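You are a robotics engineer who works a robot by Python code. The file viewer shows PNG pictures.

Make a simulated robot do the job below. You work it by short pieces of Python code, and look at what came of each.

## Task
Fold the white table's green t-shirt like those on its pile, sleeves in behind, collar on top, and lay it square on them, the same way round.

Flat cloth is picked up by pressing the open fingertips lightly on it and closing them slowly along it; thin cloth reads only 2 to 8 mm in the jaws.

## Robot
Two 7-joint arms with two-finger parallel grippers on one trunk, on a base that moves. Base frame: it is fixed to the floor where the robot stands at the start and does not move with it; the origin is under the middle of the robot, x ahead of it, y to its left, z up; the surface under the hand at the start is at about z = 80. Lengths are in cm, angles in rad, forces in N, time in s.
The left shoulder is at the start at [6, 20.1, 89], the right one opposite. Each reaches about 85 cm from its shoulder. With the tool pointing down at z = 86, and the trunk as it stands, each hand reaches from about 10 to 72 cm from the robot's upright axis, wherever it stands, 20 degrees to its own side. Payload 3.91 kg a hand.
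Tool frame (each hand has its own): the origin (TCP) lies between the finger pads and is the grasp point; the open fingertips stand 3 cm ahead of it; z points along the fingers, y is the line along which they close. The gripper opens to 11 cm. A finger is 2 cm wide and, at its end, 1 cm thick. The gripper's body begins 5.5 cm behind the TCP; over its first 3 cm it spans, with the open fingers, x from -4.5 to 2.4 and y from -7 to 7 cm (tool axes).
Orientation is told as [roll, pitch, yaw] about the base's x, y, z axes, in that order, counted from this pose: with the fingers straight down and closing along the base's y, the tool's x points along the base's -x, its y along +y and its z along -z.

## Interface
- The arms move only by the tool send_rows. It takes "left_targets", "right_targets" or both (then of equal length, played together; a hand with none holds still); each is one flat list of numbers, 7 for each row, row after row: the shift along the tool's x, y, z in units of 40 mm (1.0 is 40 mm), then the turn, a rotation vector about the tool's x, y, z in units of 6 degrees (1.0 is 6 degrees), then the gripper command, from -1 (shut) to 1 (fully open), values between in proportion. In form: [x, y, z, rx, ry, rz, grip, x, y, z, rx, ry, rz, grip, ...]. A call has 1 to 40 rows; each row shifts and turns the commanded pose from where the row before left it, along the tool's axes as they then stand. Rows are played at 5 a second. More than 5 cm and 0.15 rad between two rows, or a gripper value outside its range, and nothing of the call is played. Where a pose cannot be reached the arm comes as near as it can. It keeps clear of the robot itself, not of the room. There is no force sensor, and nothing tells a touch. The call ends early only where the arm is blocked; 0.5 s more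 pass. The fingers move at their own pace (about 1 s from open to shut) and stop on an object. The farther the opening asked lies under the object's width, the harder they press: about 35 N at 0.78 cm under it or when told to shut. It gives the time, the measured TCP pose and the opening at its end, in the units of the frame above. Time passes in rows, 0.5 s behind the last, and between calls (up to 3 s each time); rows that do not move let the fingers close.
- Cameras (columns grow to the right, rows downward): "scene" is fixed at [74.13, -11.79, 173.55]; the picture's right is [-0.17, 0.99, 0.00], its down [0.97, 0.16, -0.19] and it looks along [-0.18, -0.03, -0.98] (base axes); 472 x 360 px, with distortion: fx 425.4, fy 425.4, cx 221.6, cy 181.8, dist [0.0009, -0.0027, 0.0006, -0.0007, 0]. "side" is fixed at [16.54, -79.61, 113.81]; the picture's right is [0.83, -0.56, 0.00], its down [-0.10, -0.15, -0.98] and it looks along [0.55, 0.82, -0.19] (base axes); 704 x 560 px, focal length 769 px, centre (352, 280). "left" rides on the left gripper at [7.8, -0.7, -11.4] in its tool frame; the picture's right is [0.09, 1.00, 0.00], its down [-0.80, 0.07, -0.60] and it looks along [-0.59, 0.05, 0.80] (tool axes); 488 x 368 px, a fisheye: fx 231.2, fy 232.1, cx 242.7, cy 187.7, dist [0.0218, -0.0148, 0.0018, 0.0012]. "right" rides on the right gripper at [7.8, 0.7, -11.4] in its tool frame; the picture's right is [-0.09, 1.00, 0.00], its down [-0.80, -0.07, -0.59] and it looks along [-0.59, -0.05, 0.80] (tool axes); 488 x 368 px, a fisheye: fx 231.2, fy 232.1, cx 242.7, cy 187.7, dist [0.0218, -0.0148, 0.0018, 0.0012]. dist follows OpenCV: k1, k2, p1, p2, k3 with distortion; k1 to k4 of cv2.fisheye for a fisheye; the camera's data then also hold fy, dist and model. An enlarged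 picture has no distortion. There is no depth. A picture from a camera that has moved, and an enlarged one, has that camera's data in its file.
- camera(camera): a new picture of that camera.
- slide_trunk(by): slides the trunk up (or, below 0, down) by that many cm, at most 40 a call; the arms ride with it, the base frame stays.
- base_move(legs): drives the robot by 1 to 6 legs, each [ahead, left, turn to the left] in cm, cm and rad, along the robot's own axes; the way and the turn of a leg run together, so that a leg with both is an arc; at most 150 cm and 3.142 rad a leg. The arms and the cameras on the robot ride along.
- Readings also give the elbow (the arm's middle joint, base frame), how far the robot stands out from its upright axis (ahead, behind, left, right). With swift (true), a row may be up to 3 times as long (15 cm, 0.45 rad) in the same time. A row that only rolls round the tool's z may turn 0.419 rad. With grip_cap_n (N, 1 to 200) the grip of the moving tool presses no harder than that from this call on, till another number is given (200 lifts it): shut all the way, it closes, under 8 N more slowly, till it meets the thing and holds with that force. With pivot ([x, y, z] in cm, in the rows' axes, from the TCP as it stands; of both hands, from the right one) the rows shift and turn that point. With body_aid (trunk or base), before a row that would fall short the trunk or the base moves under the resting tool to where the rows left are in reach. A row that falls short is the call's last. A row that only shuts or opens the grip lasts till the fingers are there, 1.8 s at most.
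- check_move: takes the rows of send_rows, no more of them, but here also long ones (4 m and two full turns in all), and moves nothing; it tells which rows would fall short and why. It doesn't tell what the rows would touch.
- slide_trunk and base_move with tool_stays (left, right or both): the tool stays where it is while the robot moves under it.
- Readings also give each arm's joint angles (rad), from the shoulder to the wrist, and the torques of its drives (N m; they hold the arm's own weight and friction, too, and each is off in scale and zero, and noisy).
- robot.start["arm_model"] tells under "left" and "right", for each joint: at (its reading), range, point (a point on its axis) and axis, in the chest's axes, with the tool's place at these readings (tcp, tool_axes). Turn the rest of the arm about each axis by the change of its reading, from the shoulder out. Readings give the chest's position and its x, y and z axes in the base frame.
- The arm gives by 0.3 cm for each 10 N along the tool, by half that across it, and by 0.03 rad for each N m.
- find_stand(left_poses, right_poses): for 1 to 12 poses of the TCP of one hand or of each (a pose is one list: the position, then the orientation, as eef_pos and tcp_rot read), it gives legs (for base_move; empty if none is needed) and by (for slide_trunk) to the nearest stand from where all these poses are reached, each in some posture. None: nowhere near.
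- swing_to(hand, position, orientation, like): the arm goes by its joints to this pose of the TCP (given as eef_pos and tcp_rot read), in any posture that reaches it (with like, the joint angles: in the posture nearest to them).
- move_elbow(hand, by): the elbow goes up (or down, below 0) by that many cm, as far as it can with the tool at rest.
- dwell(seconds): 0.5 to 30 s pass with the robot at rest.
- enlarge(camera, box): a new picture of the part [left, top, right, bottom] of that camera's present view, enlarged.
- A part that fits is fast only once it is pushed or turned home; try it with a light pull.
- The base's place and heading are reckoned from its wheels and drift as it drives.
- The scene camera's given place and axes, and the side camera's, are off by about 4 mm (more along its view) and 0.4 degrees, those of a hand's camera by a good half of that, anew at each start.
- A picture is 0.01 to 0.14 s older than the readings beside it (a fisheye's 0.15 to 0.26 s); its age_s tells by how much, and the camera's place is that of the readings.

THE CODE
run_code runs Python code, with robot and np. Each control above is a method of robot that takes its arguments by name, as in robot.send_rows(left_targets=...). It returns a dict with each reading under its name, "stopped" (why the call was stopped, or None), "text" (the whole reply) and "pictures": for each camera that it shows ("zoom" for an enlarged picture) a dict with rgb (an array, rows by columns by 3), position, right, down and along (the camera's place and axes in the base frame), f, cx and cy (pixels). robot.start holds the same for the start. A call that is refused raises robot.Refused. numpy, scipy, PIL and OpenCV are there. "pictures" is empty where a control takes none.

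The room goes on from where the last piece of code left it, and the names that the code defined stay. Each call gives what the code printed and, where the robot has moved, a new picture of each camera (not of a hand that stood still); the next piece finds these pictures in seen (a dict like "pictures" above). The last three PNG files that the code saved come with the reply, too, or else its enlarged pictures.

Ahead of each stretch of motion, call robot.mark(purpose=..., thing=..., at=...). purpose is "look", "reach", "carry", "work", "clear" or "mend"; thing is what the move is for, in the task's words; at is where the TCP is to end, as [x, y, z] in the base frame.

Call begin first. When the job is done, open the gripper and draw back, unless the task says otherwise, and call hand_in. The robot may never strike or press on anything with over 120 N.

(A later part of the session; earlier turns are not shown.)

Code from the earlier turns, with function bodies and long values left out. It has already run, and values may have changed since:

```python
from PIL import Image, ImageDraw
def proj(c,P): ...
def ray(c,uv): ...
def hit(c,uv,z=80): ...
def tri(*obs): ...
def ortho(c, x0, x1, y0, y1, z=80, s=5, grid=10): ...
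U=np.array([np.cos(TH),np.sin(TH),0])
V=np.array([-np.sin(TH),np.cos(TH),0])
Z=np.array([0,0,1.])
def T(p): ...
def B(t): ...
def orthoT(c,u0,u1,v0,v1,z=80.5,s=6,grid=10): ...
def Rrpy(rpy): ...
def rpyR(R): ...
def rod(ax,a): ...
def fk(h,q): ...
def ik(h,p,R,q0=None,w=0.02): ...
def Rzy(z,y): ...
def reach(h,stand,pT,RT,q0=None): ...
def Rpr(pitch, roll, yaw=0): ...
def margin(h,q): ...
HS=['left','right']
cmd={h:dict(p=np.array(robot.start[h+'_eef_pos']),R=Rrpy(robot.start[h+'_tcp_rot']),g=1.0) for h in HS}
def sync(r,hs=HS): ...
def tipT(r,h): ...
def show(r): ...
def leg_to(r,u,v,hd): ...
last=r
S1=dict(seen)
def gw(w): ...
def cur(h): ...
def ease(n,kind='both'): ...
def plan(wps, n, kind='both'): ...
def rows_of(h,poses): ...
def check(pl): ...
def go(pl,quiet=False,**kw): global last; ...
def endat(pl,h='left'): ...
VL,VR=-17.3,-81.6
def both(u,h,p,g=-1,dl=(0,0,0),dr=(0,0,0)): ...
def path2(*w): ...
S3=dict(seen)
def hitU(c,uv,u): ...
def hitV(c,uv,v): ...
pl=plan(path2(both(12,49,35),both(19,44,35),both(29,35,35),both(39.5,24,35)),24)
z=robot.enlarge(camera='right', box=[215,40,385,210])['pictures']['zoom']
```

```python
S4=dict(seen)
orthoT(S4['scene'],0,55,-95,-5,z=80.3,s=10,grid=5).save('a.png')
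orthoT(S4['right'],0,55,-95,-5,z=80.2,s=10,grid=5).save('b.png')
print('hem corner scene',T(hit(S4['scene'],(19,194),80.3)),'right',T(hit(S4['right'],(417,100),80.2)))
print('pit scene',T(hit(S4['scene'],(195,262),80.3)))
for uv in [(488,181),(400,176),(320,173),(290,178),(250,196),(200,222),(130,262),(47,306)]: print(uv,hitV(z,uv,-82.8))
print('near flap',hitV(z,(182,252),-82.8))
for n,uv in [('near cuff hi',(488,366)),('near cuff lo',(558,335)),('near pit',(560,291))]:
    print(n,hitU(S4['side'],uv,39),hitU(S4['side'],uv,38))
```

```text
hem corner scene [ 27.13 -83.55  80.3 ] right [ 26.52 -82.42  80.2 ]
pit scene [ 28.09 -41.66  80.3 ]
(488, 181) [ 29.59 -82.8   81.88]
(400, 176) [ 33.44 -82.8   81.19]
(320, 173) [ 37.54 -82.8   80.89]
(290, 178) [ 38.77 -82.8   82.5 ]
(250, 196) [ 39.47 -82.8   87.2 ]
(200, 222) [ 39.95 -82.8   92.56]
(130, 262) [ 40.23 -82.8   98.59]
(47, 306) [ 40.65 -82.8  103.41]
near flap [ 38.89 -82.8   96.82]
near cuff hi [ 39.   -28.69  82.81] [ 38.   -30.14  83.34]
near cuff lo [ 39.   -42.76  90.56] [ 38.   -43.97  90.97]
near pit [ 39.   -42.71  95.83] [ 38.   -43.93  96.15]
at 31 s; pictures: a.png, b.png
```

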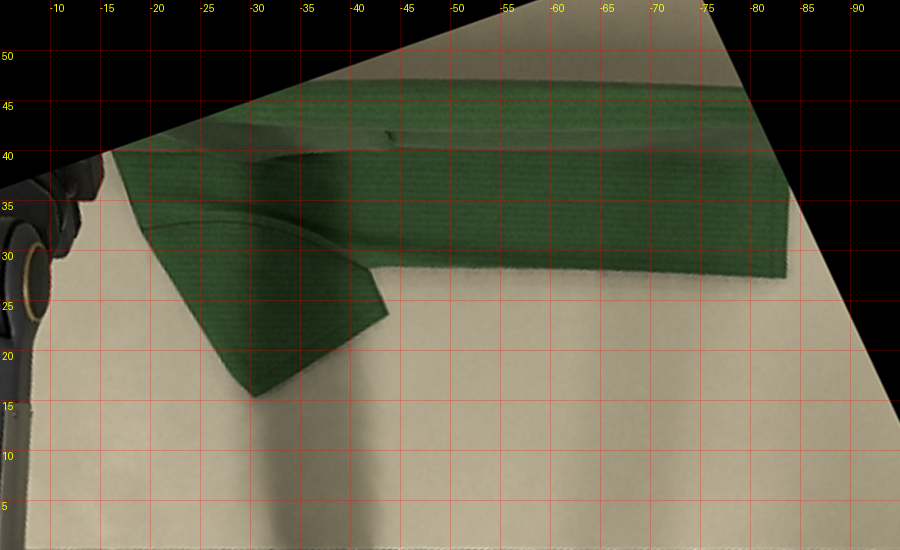

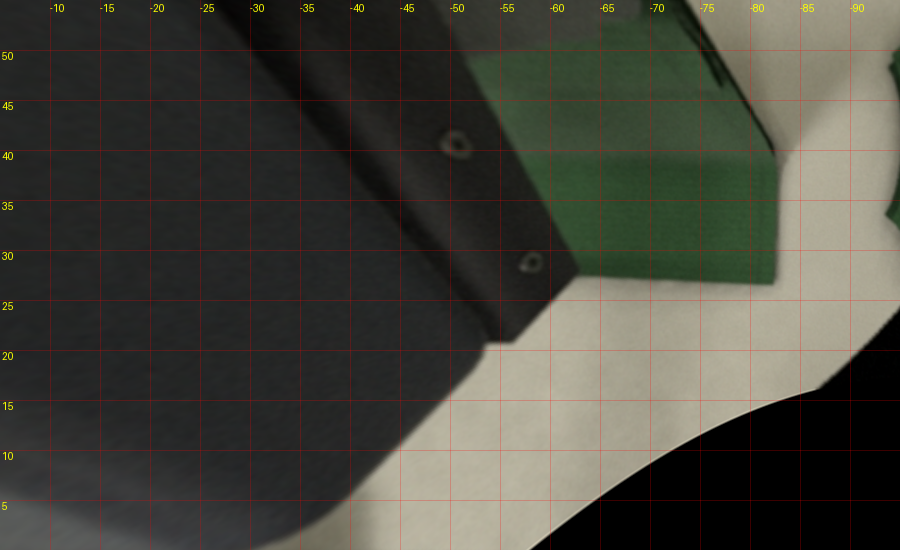

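```python
pl=plan(path2(both(35,21.5,37,dl=(0.2,0,0)),both(27.3,14,41,dl=(0.5,0,0)),both(23,10,43,dl=(0.6,0,0))),14)
print(check(pl))
robot.mark(purpose='work',thing='green t-shirt',at=endat(pl))
r=go(pl)
z=robot.enlarge(camera='right', box=[130,40,330,210])['pictures']['zoom']
z=robot.enlarge(camera='side', box=[300,280,620,540])['pictures']['zoom']
```

```text
every row is in reach
t 35.3 stopped None chest [-31.03 -49.47 103.97] robot [15.42, -15.03, -0.164] [56.0, 29.0, 42.0, 43.0]
  left tip [ 23.48 -17.22  90.09] cmd [ 23.6 -17.3  90. ] rot err [ 0.    0.31 -0.24] w 0.5
     q [0.073, 0.433, -0.271, 2.004, -0.592, -0.108, -1.379] tau [-3.91, -9.44, 0.75, -4.84, 0.06, -0.88, 0.0] elbow [-11.28 -17.69 132.5 ]
  right tip [ 22.85 -81.51  90.16] cmd [ 23.  -81.6  90. ] rot err [-0.12  0.43  0.24] w 0.55
     q [0.103, 0.407, -0.25, 2.037, -0.45, -0.112, -1.529] tau [-2.84, -10.09, 0.48, -3.57, 0.08, -0.56, -0.03] elbow [-11.69 -81.39 132.7 ]
at 35 s; pictures: scene, right, left, side, 046_zoom.png, 047_zoom.png
```

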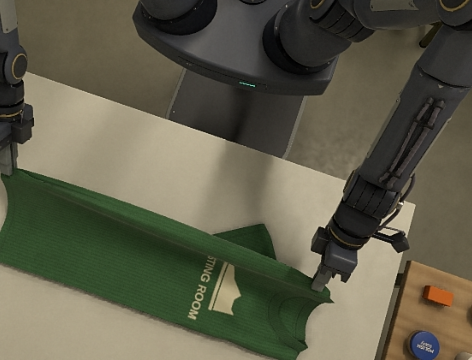

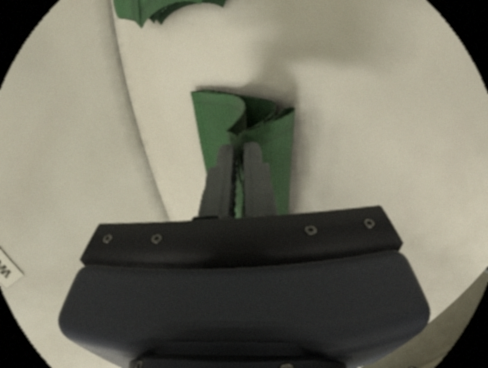

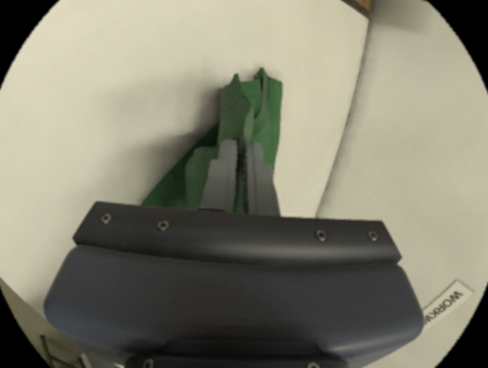

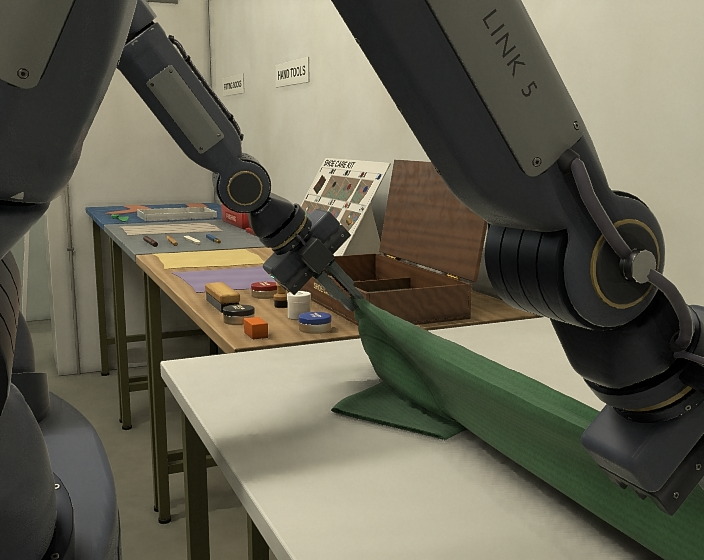

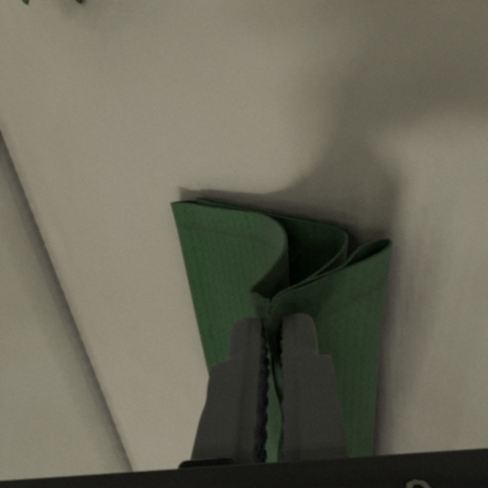

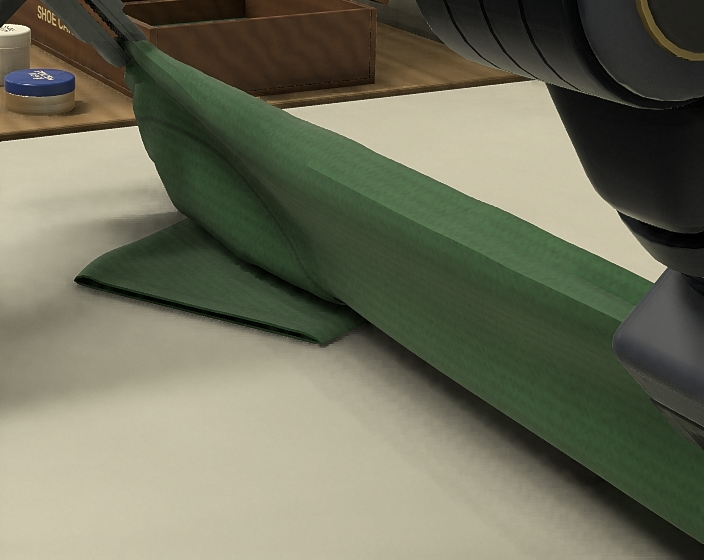

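```python
S5=dict(seen)
z=robot.enlarge(camera='right', box=[130,40,330,210])['pictures']['zoom']
for n,uv in [('flap seam',(390,240)),('far fold',(171,203)),('front bend',(285,228)),('back bend',(347,233)),('pinch',(270,300))]:
    print(n,hitV(z,uv,-82.8),hitV(z,uv,-82.3))
orthoT(S5['scene'],0,55,-95,-5,z=80.6,s=10,grid=5).save('a.png')
```

```text
flap seam [ 23.1  -82.8   82.63] [ 23.92 -82.3   81.25]
far fold [ 39.51 -82.8   82.45] [ 41.6  -82.3   81.06]
front bend [ 28.67 -82.8   83.34] [ 29.92 -82.3   82.02]
back bend [ 25.39 -82.8   82.64] [ 26.39 -82.3   81.26]
pinch [ 23.27 -82.8   90.09] [ 24.1 -82.3  89.3]
at 36 s; pictures: a.png
```

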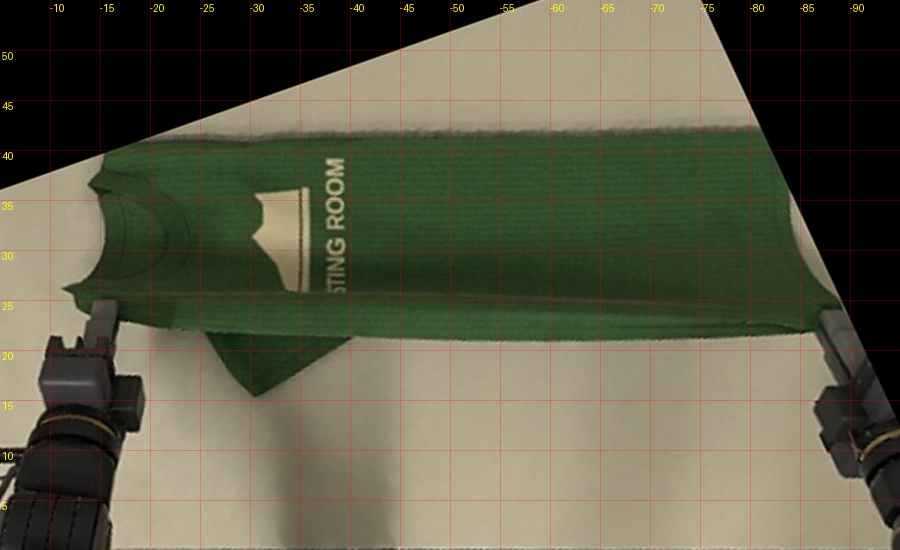

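```python
pl=plan(path2(both(20.2,8,44,dl=(0.6,0,0)),both(15.6,4.2,45,dl=(0.6,0,0)),both(12.6,2.0,45,dl=(0.6,0,0))),12)
print(check(pl))
robot.mark(purpose='work',thing='green t-shirt',at=endat(pl))
r=go(pl)
S6=dict(seen)
z=robot.enlarge(camera='right', box=[110,60,310,220])['pictures']['zoom']
Image.fromarray(z['rgb']).save('b.png')
orthoT(r['pictures'].get('scene') or robot.camera(camera='scene')['pictures']['scene'],0,55,-95,-5,z=80.8,s=10,grid=5).save('a.png')
```

```text
every row is in reach
t 38.7 stopped None chest [-31.05 -49.48 104.04] robot [15.42, -15.03, -0.164] [46.0, 29.0, 42.0, 43.0]
  left tip [ 13.11 -17.27  82.11] cmd [ 13.2 -17.3  82. ] rot err [-0.17  0.31 -0.13] w 0.48
     q [0.117, 0.579, -0.482, 2.34, -0.539, -0.67, -1.55] tau [-3.38, -9.19, -0.82, -1.61, 0.06, -1.03, -0.06] elbow [ -7.06 -17.46 129.9 ]
  right tip [ 12.43 -81.54  82.09] cmd [ 12.6 -81.6  82. ] rot err [-0.12  0.42  0.18] w 0.55
     q [0.265, 0.538, -0.339, 2.368, -0.469, -0.651, -1.686] tau [-2.29, -9.66, 0.12, -1.12, 0.09, -0.7, 0.05] elbow [ -8.25 -83.64 129.8 ]
at 39 s; pictures: scene, right, left, side, b.png, a.png
```

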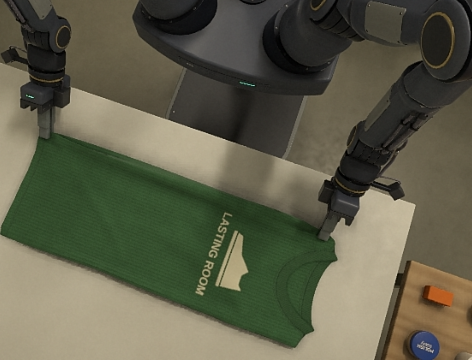

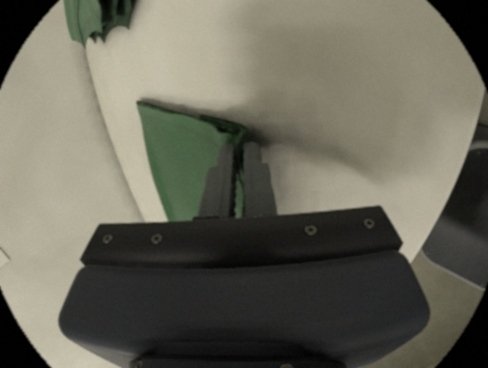

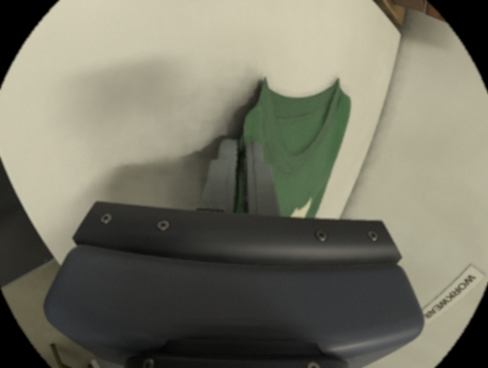

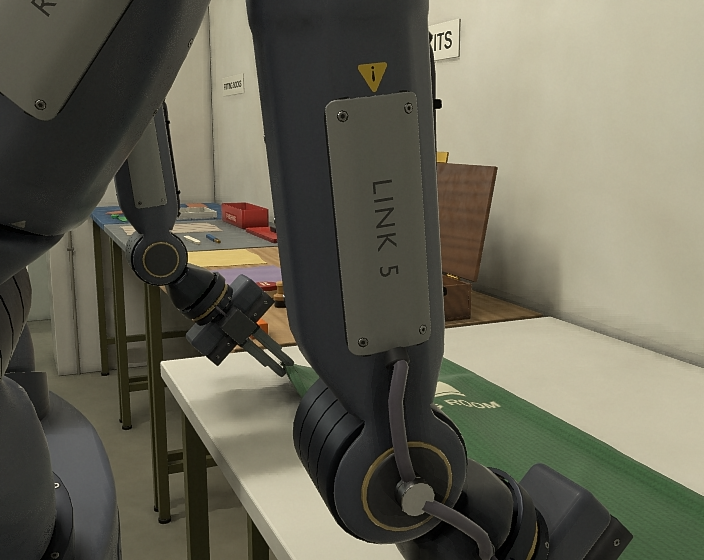

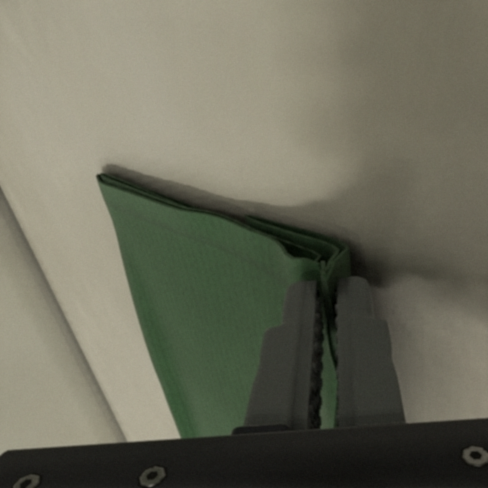

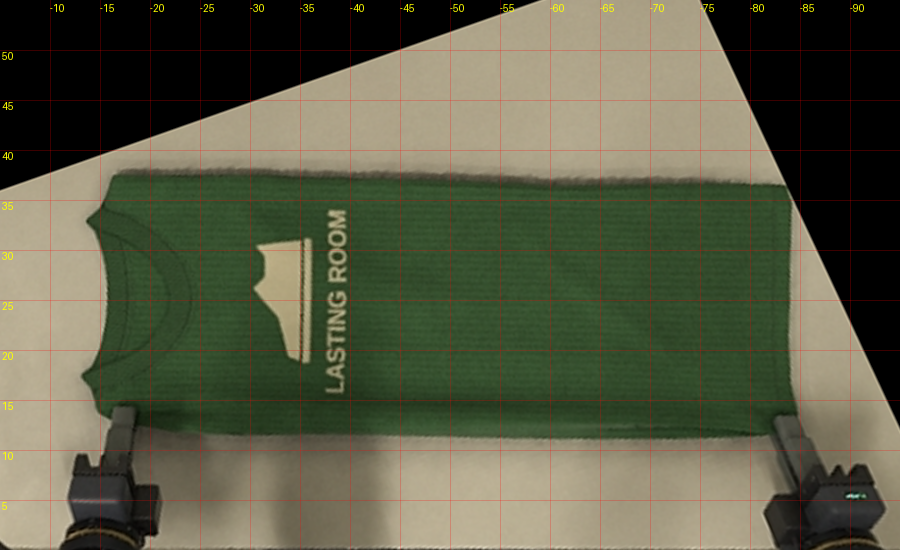

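```python
pl=plan(path2(both(14.6,7,45,dl=(0.6,0,0)),both(16.2,12.5,45,dl=(0.6,0,0))),8)
print(check(pl))
robot.mark(purpose='work',thing='green t-shirt',at=endat(pl))
r=go(pl)
sc=robot.camera(camera='scene')['pictures']['scene']
orthoT(sc,0,55,-95,-5,z=80.8,s=10,grid=5).save('a.png')
z=robot.enlarge(camera='right', box=[130,40,330,210])['pictures']['zoom']
Image.fromarray(z['rgb']).save('b.png')
```

```text
every row is in reach
t 40.9 stopped None chest [-31.08 -49.47 104.04] robot [15.42, -15.03, -0.164] [49.0, 29.0, 42.0, 43.0]
  left tip [ 16.74 -17.27  92.56] cmd [ 16.8 -17.3  92.5] rot err [-0.29  0.31 -0.13] w 0.48
     q [0.012, 0.23, -0.38, 2.231, -0.63, -0.176, -1.4] tau [-2.68, -6.57, 0.33, -4.64, 0.03, -1.03, -0.03] elbow [-17.74 -17.89 134.9 ]
  right tip [ 16.1  -81.47  92.59] cmd [ 16.2 -81.6  92.5] rot err [0.11 0.08 0.18] w 0.55
     q [0.127, 0.197, -0.271, 2.264, -0.468, -0.176, -1.585] tau [-2.34, -7.71, 0.49, -3.36, 0.14, -0.55, -0.01] elbow [-18.44 -81.65 134.9 ]
at 41 s; pictures: scene, right, left, side, a.png, b.png
```

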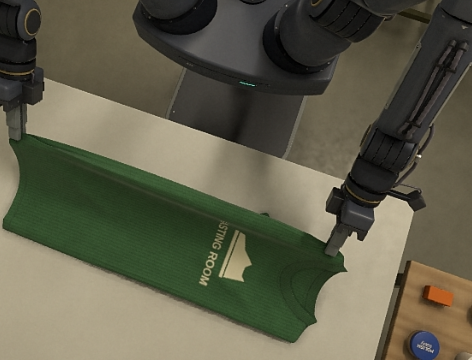

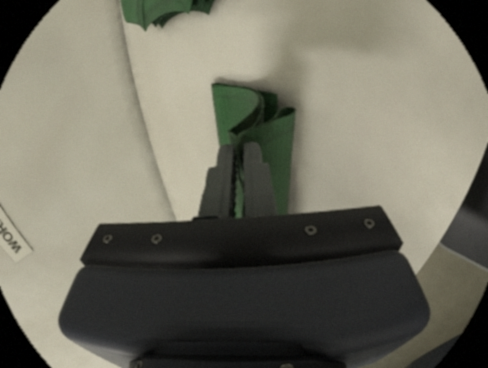

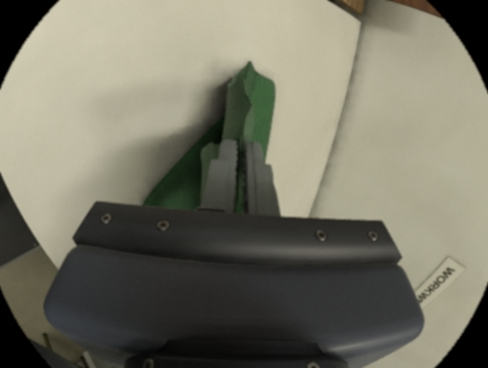

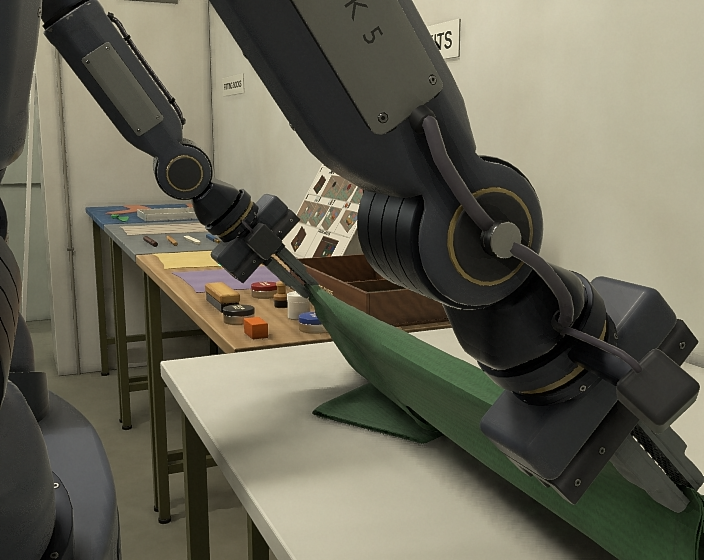

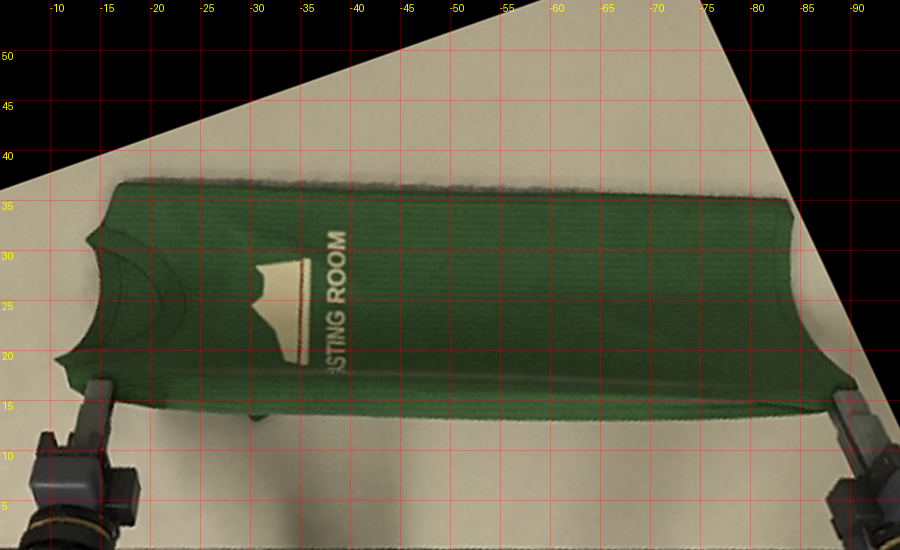

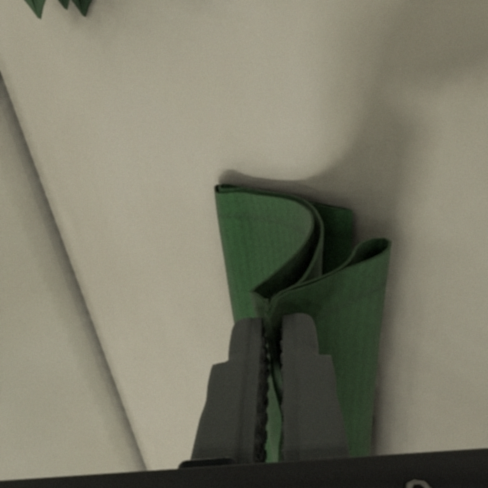

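```python
pl=plan(path2(both(12.6,7.8,45,dl=(0.8,0,0)),both(7.8,1.9,45,dl=(1.0,0,0))),10)
print(check(pl))
robot.mark(purpose='work',thing='green t-shirt',at=endat(pl))
r=go(pl)
sc=robot.camera(camera='scene')['pictures']['scene']
orthoT(sc,-5,50,-95,-5,z=80.8,s=10,grid=5).save('a.png')
z=robot.enlarge(camera='right', box=[110,60,310,220])['pictures']['zoom']
Image.fromarray(z['rgb']).save('b.png')
```

```text
every row is in reach
t 44.2 stopped None chest [-31.06 -49.48 104.04] robot [15.42, -15.03, -0.164] [41.0, 29.0, 42.0, 43.0]
  left tip [  8.78 -17.25  81.97] cmd [  8.8 -17.3  81.9] rot err [-0.17  0.19 -0.13] w 0.48
     q [0.176, 0.56, -0.525, 2.457, -0.595, -0.787, -1.599] tau [-3.39, -8.73, -0.65, -0.69, 0.15, -0.86, 0.03] elbow [ -7.76 -16.36 129.9 ]
  right tip [  7.64 -81.53  82.01] cmd [  7.8 -81.6  81.9] rot err [0.11 0.08 0.18] w 0.55
     q [0.344, 0.517, -0.389, 2.498, -0.565, -0.785, -1.716] tau [-1.91, -9.51, -0.18, -0.22, 0.1, -0.58, -0.07] elbow [ -9.26 -84.83 129.7 ]
at 44 s; pictures: scene, right, left, side, a.png, b.png
```

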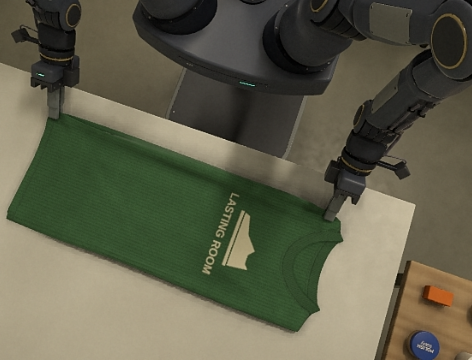

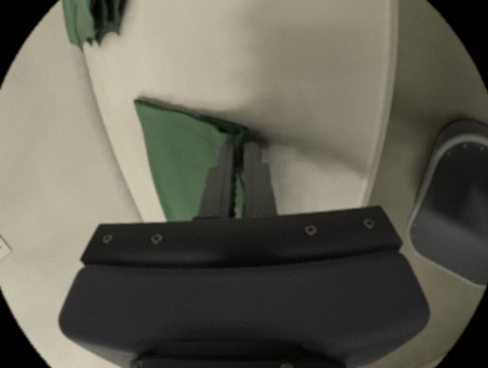

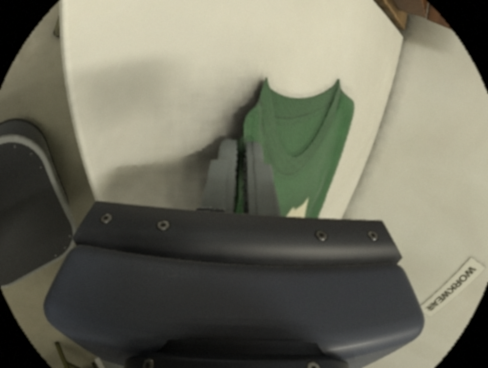

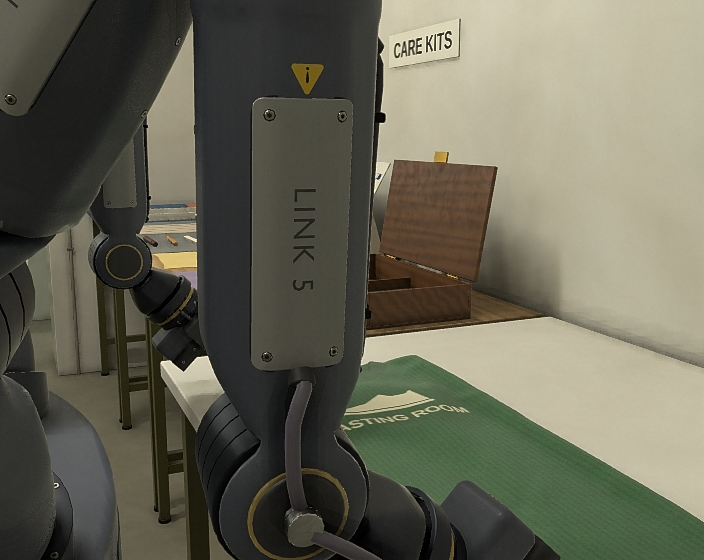

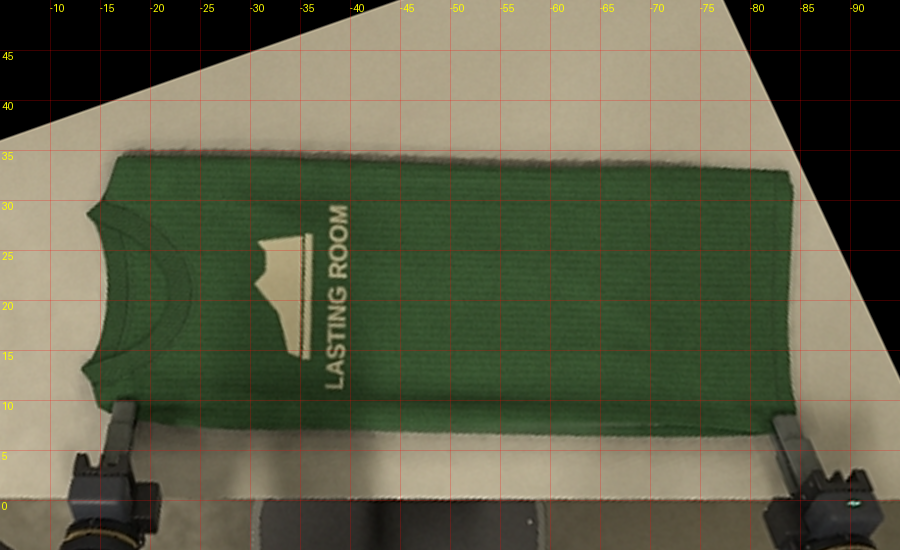

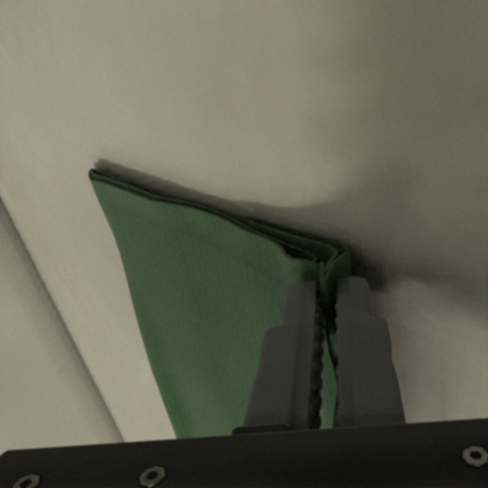

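```python
d1=dict(dl=(1.0,0,0))
p0=plan(path2(both(8.2,2.3,45,g=gw(2.6),**d1)),3,'lin')
p0={h:P+[P[-1]] for h,P in p0.items()}
save={h:dict(cmd[h]) for h in HS}
for h in HS: cmd[h]=rows_of(h,p0[h])[1]
p1=plan(path2(both(4.5,5.2,45,g=gw(3.2),**d1),both(3.5,13,35,g=gw(5),**d1)),9)
for h in HS: cmd[h]=save[h]
pl={h:p0[h]+p1[h] for h in HS}
print(check(pl))
robot.mark(purpose='clear',thing='green t-shirt',at=endat(pl))
r=go(pl)
sc=robot.camera(camera='scene')['pictures']['scene']
orthoT(sc,-5,50,-95,-5,z=80.8,s=10,grid=5).save('a.png')
z=robot.enlarge(camera='right', box=[170,40,330,200])['pictures']['zoom']
Image.fromarray(z['rgb']).save('b.png')
z=robot.enlarge(camera='left', box=[170,40,330,200])['pictures']['zoom']
Image.fromarray(z['rgb']).save('c.png')
```

```text
every row is in reach
t 47.9 stopped None chest [-31.18 -49.47 104.  ] robot [15.42, -15.03, -0.164] [39.0, 29.0, 42.0, 42.0]
  left tip [  4.39 -17.22  93.14] cmd [  4.5 -17.3  93. ] rot err [-0.23 -0.29 -0.01] w 4.99
     q [-0.443, -0.197, -0.836, 2.461, -0.934, 0.187, -1.255] tau [-0.98, 1.59, 2.05, -3.93, -0.14, -0.83, 0.02] elbow [-31.49 -15.31 134.2 ]
  right tip [  3.28 -81.57  93.1 ] cmd [  3.5 -81.6  93. ] rot err [-0.29  0.11  0.07] w 5.04
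     q [-0.445, -0.274, -0.836, 2.494, -1.061, 0.246, -1.154] tau [-0.36, 1.31, 1.35, -2.91, -0.08, -0.48, 0.06] elbow [-33.26 -84.53 133.2 ]
at 48 s; pictures: scene, right, left, side, a.png, b.png, c.png
```

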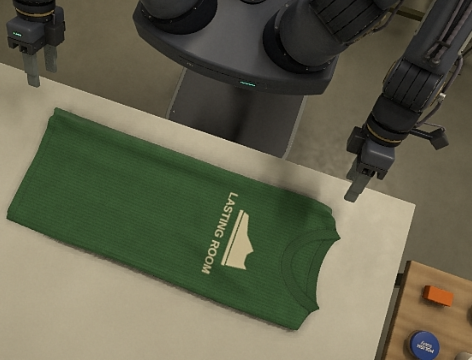

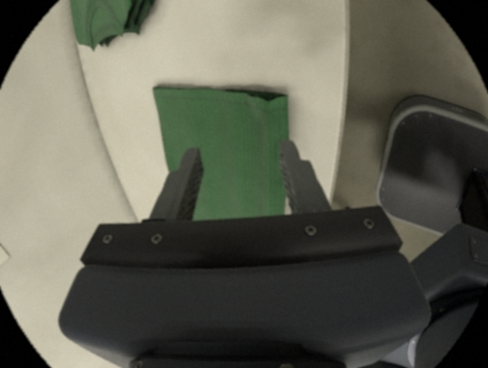

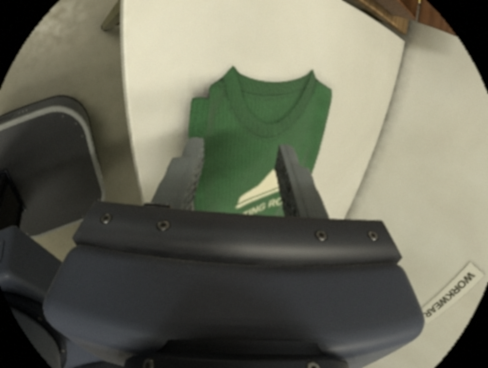

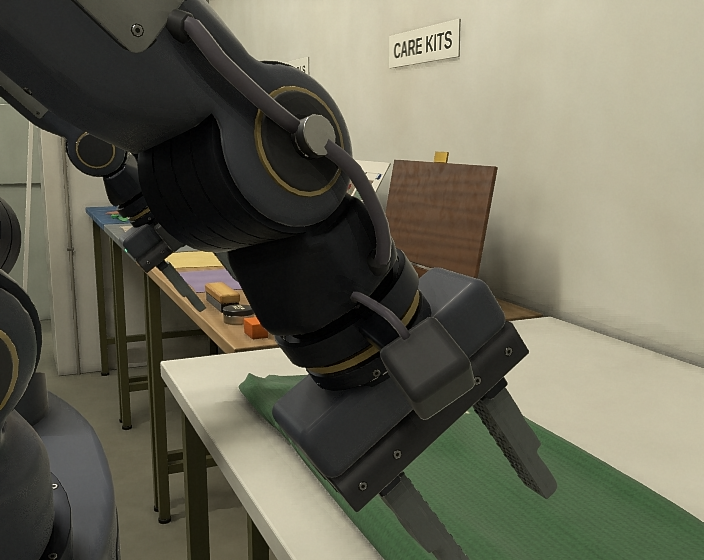

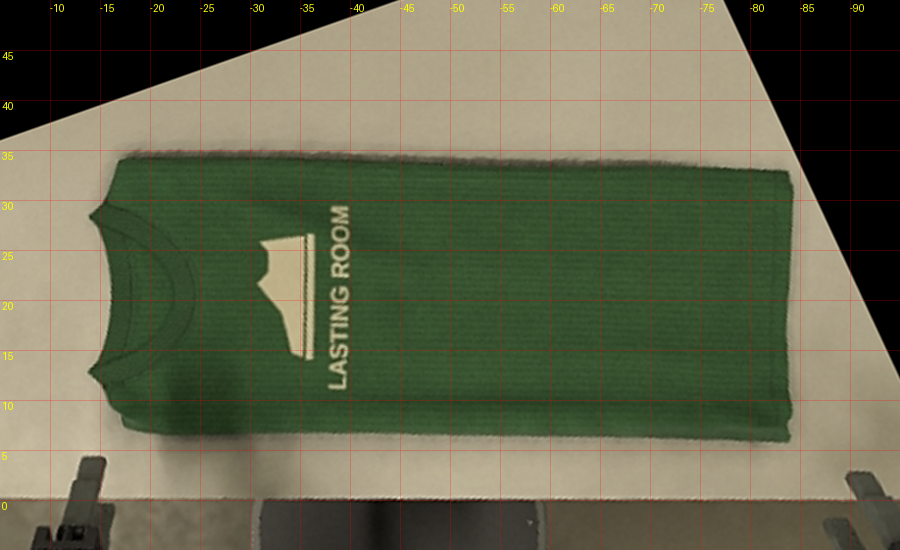

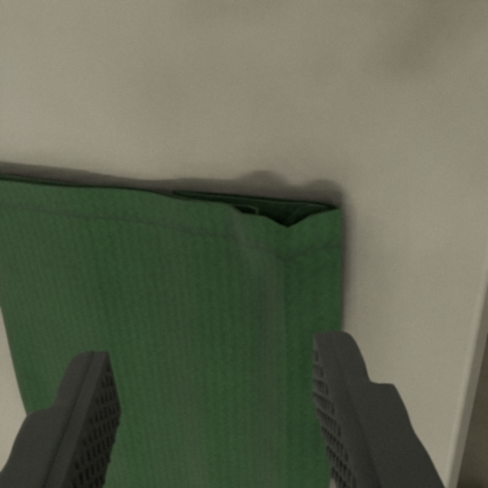

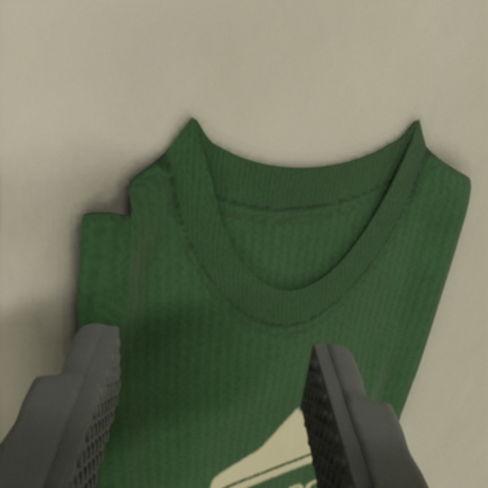

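```python
print('back wall/room corner',T(hit(S1['right'],(70,179),0)),T(hit(S1['right'],(88,177),0)))
def seg_d(a0,a1,b0,b1):
    s=np.linspace(0,1,15)[:,None]; A=a0+(a1-a0)*s; Bb=b0+(b1-b0)*s
    return np.linalg.norm(A[:,None]-Bb[None],axis=-1).min()
def arms(stand,tl,Rl,tr,Rr,q0):
    out={};P={}
    for h,t,R in [('left',tl,Rl),('right',tr,Rr)]:
        q,er=reach(h,stand,np.array(t)-3*R[:,2],R,q0[h]); q0[h]=q
        p,_,pts=fk(h,q); Rb=rod(Z,stand[2]); o=np.array([stand[0],stand[1],stand[3]])
        P[h]=[Rb@x+o for x in (pts[1],pts[3],pts[5],p)]
        out[h]=f'err {er:.1f} m {margin(h,q):.2f} elbow {P[h][1]} q {q}'
    d=min(seg_d(P['left'][i],P['left'][i+1],P['right'][j],P['right'][j+1]) for i in range(3) for j in range(3))
    print('  d',round(d,1)); print('   L',out['left']); print('   R',out['right'])
q0={'left':np.array([0.24,0.76,0.03,1.5,-0.5,0.84,-0.3]),'right':np.array([0.16,0.76,-0.12,1.5,-0.36,0.8,-2.5])}
arms((-31,-49.5,0,104),(11.3,-50,80.5),Rpr(0,0,0),(28.6,-50.3,80.5),Rpr(0,0,180),q0)
arms((-31,-49.5,0,104),(11.3,-50,118),Rpr(0,0,0),(28.6,-50.3,118),Rpr(0,0,180),q0)
arms((-31,-49.5,0,104),(20,-51,124),Rpr(30,0,-90),(20,-68.3,124),Rpr(30,0,90),q0)
for st in [(27,-171,np.pi/2,104),(27,-171,np.pi/2,112)]:
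    print(st)
    for v,z,ro in [(-96,121,50),(-112,102,45),(-128,86,40)]:
        arms(st,(32.5,v,z),Rpr(0,ro,0),(50,v,z),Rpr(0,ro,180),q0)
RN=Rpr(0,0,-1);RF=Rpr(0,0,179)
pl=plan({'left':[((7,-33,93),Rpr(15,0,-45),gw(5.4)),((11.3,-50,86),RN,gw(5.6))],'right':[((21,-67,93),Rpr(15,0,135),gw(5.4)),((28.6,-50.3,86),RF,gw(5.6))]},18)
print(check(pl))
```

```text
back wall/room corner [  75.76 -236.15    0.  ] [  76.12 -214.51    0.  ]
  d 11.6
   L err 0.0 m 0.91 elbow [ -1.67 -34.52 127.78] q [-0.51  0.92 -0.02  1.74 -0.45  0.7   0.87]
   R err 0.0 m 0.43 elbow [  5.2  -65.19 118.28] q [-0.29  1.21  0.08  1.   -0.46  1.1  -2.57]
  d 6.2
   L err 0.0 m 0.22 elbow [-11.46 -29.7  134.92] q [-0.67  0.55  0.09  1.05 -0.3   1.78  0.73]
   R err 3.2 m 0.03 elbow [ -0.66 -60.8  125.64] q [-0.57  1.04 -0.38  0.22 -0.    1.98 -2.8 ]
  d 17.3
   L err 0.0 m 0.49 elbow [-11.51 -28.77 134.94] q [-0.64  0.53  0.29  1.02 -0.76  1.52 -0.78]
   R err 0.0 m 0.70 elbow [-20.98 -76.26 136.92] q [-0.87  0.19 -0.56  1.27 -0.37  1.31 -1.3 ]
(27, -171, 1.5707963267948966, 104)
  d 17.7
   L err 0.5 m 0.03 elbow [  19.31 -138.91  121.27] q [-0.59  1.21  0.27  0.06 -0.97  1.25 -1.12]
   R err 0.0 m 0.72 elbow [  49.88 -144.75  130.86] q [-0.31  0.69 -0.37  0.75 -0.11  0.87 -1.58]
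  d 17.5
   L err 0.0 m 1.13 elbow [  10.25 -146.11  131.73] q [-0.59  0.75  0.13  1.53 -1.27  0.8  -0.14]
   R err 0.0 m 0.81 elbow [  50.79 -154.55  135.93] q [-0.61  0.39 -0.69  1.84 -0.23  0.2  -1.44]
  d 17.5
   L err 0.0 m 0.60 elbow [  14.99 -144.83  129.76] q [-0.68  0.89  0.18  2.05 -1.74  0.84  0.72]
   R err 0.0 m 0.20 elbow [  48.94 -150.27  134.34] q [-0.52  0.53 -0.74  2.45 -0.19 -0.47 -1.5 ]
(27, -171, 1.5707963267948966, 112)
  d 17.5
   L err 0.0 m 0.57 elbow [  13.19 -137.99  131.1 ] q [-0.43  1.09  0.47  0.6  -1.26  1.06 -0.78]
   R err 0.0 m 0.99 elbow [  48.93 -145.03  139.15] q [-0.36  0.69 -0.5   1.03  0.01  0.6  -1.63]
  d 17.5
   L err 0.0 m 1.05 elbow [  10.3  -141.75  136.17] q [-0.46  0.88  0.24  1.61 -1.58  0.8   0.14]
   R err 0.0 m 0.73 elbow [  50.14 -149.45  141.83] q [-0.43  0.54 -0.57  1.92 -0.01 -0.05 -1.66]
  d 17.5
   L err 0.0 m 0.64 elbow [  17.37 -139.27  131.02] q [-0.57  1.14  0.22  2.01 -2.01  0.95  0.93]
   R err 0.0 m 0.25 elbow [  50.24 -140.62  135.09] q [-0.2   0.83 -0.48  2.4  -0.12 -0.78 -1.58]
every row is in reach
at 48 s; pictures: scene, side
```

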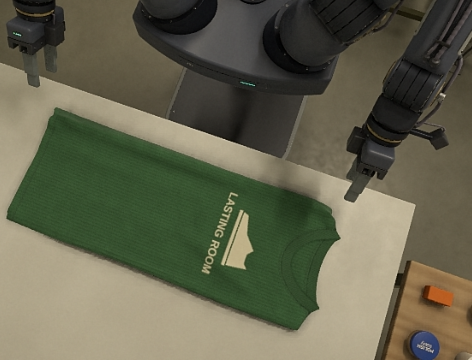

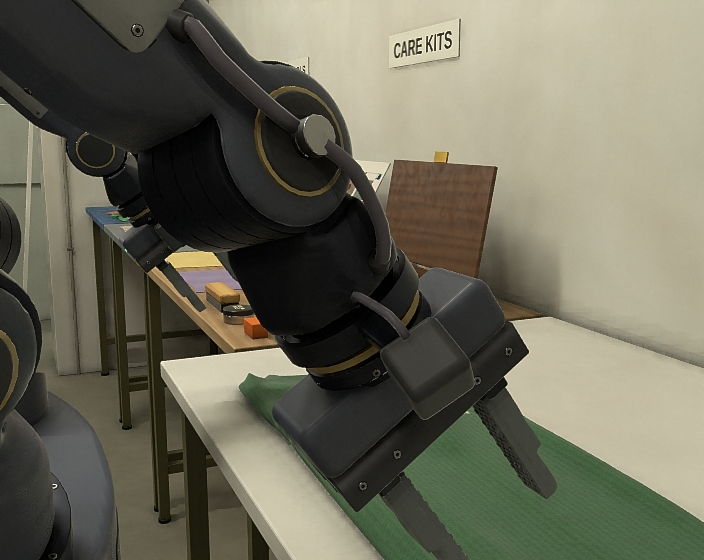

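```python
for st in [(-30,-75,np.radians(35),110),(-30,-85,np.radians(45),110),(-30,-88,np.radians(55),110)]:
    print(st)
    q0={'left':np.array([0.24,0.76,0.03,1.5,-0.5,0.84,-0.6]),'right':np.array([0.16,0.76,-0.12,1.5,-0.36,0.8,-2.2])}
    for z,ro in [(80.5,0),(100,10),(122,30)]:
        arms(st,(11.3,-50,z),Rpr(0,ro,0),(28.6,-50.3,z),Rpr(0,ro,180),q0)
```

```text
(-30, -75, np.float64(0.6108652381980153), 110)
  d 15.1
   L err 0.0 m 0.89 elbow [ -9.24 -45.37 127.02] q [-0.44  1.17  0.    1.45 -0.48  0.74  0.22]
   R err 0.0 m 0.78 elbow [ 12.94 -70.75 121.59] q [-0.09  1.23 -0.04  1.   -0.38  0.97 -2.22]
  d 14.0
   L err 0.0 m 0.83 elbow [-16.49 -48.78 136.29] q [-0.64  0.85 -0.    1.39 -0.49  1.17  0.26]
   R err 0.0 m 0.71 elbow [  9.88 -77.73 131.95] q [-0.11  0.85  0.06  1.09 -0.29  1.15 -2.29]
  d 12.6
   L err 0.0 m 0.22 elbow [-18.89 -54.81 138.69] q [-0.91  0.8  -0.1   0.91 -0.68  1.79  0.14]
   R err 0.0 m 0.62 elbow [  6.87 -83.65 136.51] q [-0.07  0.61  0.2   0.85 -0.09  1.39 -2.36]
(-30, -85, np.float64(0.7853981633974483), 110)
  d 15.0
   L err 0.0 m 0.78 elbow [-13.46 -50.38 122.98] q [-0.36  1.28  0.1   1.16 -0.53  0.92 -0.02]
   R err 0.0 m 0.71 elbow [ 12.73 -73.11 118.17] q [-0.03  1.33 -0.06  0.75 -0.33  1.1  -2.18]
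  d 14.5
   L err 0.0 m 0.75 elbow [-18.34 -54.55 132.87] q [-0.54  0.97  0.1   1.15 -0.57  1.26  0.04]
   R err 0.0 m 0.78 elbow [ 11.05 -79.36 129.55] q [-0.07  0.94  0.02  0.89 -0.27  1.22 -2.21]
  d 13.6
   L err 0.0 m 0.26 elbow [-19.27 -61.62 136.14] q [-0.82  0.91 -0.02  0.71 -0.76  1.75 -0.1 ]
   R err 0.0 m 0.60 elbow [  8.97 -85.12 134.91] q [-0.06  0.7   0.15  0.68 -0.12  1.41 -2.26]
(-30, -88, np.float64(0.9599310885968813), 110)
  d 15.3
   L err 0.0 m 0.61 elbow [-15.42 -54.78 119.38] q [-0.48  1.44  0.1   0.87 -0.47  1.06 -0.18]
   R err 0.0 m 0.81 elbow [ 13.68 -72.79 119.63] q [ 0.1   1.23 -0.08  0.85 -0.31  1.05 -2.16]
  d 14.7
   L err 0.0 m 0.67 elbow [-18.8  -58.96 129.71] q [-0.65  1.14  0.06  0.89 -0.51  1.33 -0.12]
   R err 0.0 m 0.81 elbow [ 11.72 -79.47 130.78] q [ 0.06  0.84 -0.01  0.97 -0.25  1.18 -2.2 ]
  d 13.8
   L err 0.0 m 0.20 elbow [-17.57 -66.05 131.36] q [-0.89  1.15 -0.09  0.33 -0.69  1.81 -0.31]
   R err 0.0 m 0.65 elbow [  9.4  -85.82 136.12] q [ 0.07  0.58  0.11  0.78 -0.09  1.36 -2.25]
at 48 s; pictures: none, as the robot has not moved
```

```python
leg=leg_to(last,-30.5,-78,np.radians(40)); print(leg)
robot.mark(purpose='reach',thing='green t-shirt',at=[round(float(x),1) for x in B([11.3,-50,83.5])])
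r=robot.base_move(legs=[leg]); sync(r); show(r); last=r
```

```text
[-9.405819233673862, -27.5535759563492, 0.6908948580632273]
t 50.3 stopped None chest [-30.5  -77.23 104.  ] robot [10.85, -42.8, 0.546] [39.0, 29.0, 42.0, 42.0]
  left tip [-24.46 -29.61  93.11] cmd [-24.46 -29.61  93.11] rot err [-0.  0.  0.] w 4.99
     q [-0.443, -0.197, -0.836, 2.461, -0.934, 0.187, -1.255] tau [-1.52, 1.68, 1.56, -4.11, -0.02, -0.65, -0.03] elbow [-52.91 -51.51 134.2 ]
  right tip [ 16.53 -79.19  93.09] cmd [ 16.53 -79.19  93.09] rot err [ 0. -0.  0.] w 5.04
     q [-0.443, -0.274, -0.836, 2.494, -1.061, 0.246, -1.155] tau [-0.56, 0.86, 1.42, -3.0, -0.07, -0.45, 0.04] elbow [  -9.27 -105.23  133.2 ]
at 50 s; pictures: scene, right, left, side
```

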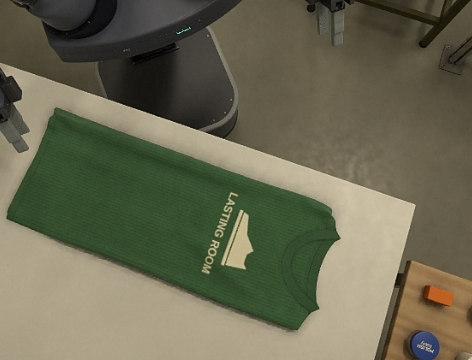

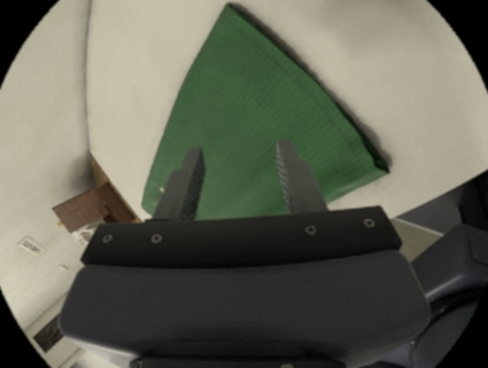

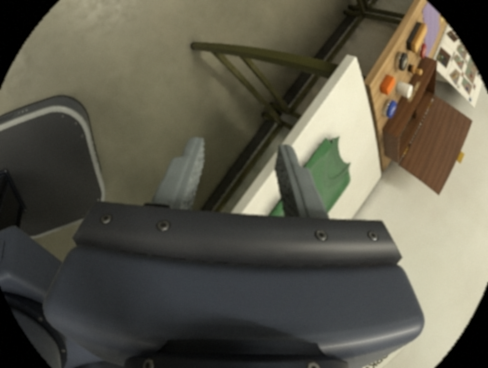

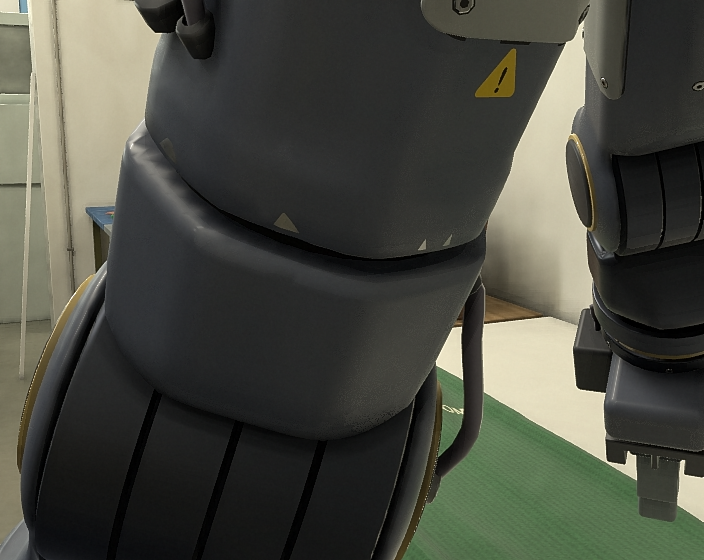

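```python
S7=dict(seen)
print(T(hit(S7['right'],(228,4),80.8)),T(hit(S7['right'],(388,172),80.8)))
print(T(hit(S7['scene'],(7,217),80.8)),T(hit(S7['scene'],(56,108),80.8)))
print('table corner',T(hit(S7['left'],(354,56),80)), 'collar tips',T(hit(S7['left'],(338,137),80.6)),T(hit(S7['left'],(350,163),80.6)))
orthoT(S7['right'],-5,50,-95,-5,z=80.8,s=10,grid=5).save('a.png')
```

```text
[ 31.81 -82.45  80.8 ] [  5.42 -81.83  80.8 ]
[ 32.64 -83.64  80.8 ] [  6.07 -83.61  80.8 ]
table corner [-2.98 -0.36 80.  ] collar tips [  9.43 -13.66  80.6 ] [ 24.64 -13.45  80.6 ]
at 50 s; pictures: a.png
```

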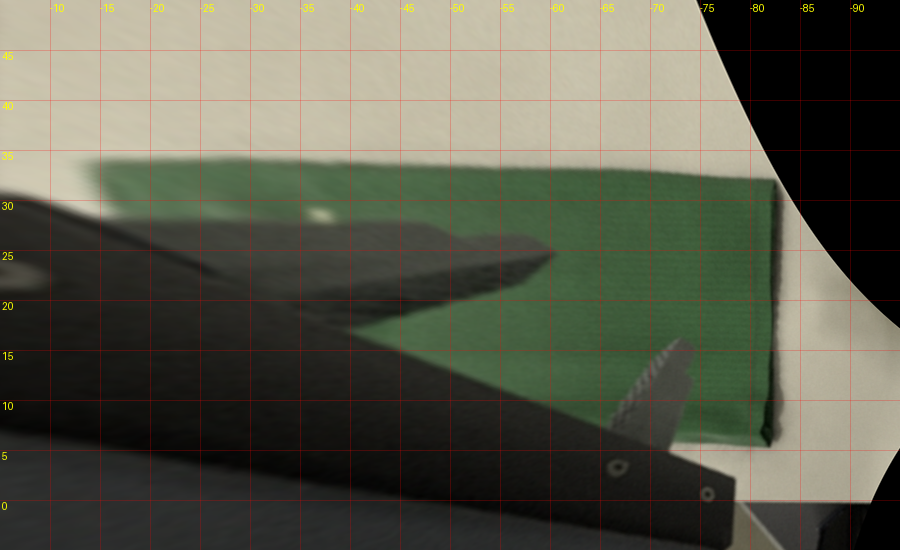

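```python
RN=Rpr(0,0,-1);RF=Rpr(0,0,179)
pl=plan({'left':[((11.2,-49.3,87),RN,gw(5.8))],'right':[((28.8,-49.6,87),RF,gw(5.8))]},16)
# arc a little upward on the way
for h in HS:
    n=len(pl[h]); s=ease(n)
    pl[h]=[(t+np.array([0,0,2.5*np.sin(np.pi*k)]),R,g) for (t,R,g),k in zip(pl[h],s)]
txt=check(pl); print(txt)
if txt.startswith('every row'):
    robot.mark(purpose='reach',thing='green t-shirt',at=endat(pl))
    r=go(pl)
```

```text
every row is in reach
t 55.2 stopped None chest [-30.27 -77.15 103.96] robot [10.85, -42.79, 0.546] [71.0, 29.0, 30.0, 29.0]
  left tip [ 11.22 -49.31  87.  ] cmd [ 11.2 -49.3  87. ] rot err [ 0.    0.11 -0.03] w 5.78
     q [-0.593, 0.997, -0.066, 1.319, -0.283, 1.031, -0.01] tau [-5.62, -14.54, 1.09, -5.02, -0.09, -0.15, 0.01] elbow [-15.75 -49.22 126.7 ]
  right tip [ 28.94 -49.7   86.98] cmd [ 28.8 -49.6  87. ] rot err [0.   0.29 0.16] w 5.74
     q [-0.298, 1.049, -0.508, 0.99, 0.096, 1.175, -2.426] tau [-5.69, -16.33, -0.43, -4.35, 0.04, -0.03, -0.01] elbow [  6.87 -68.43 122.8 ]
at 55 s; pictures: scene, right, left, side
```

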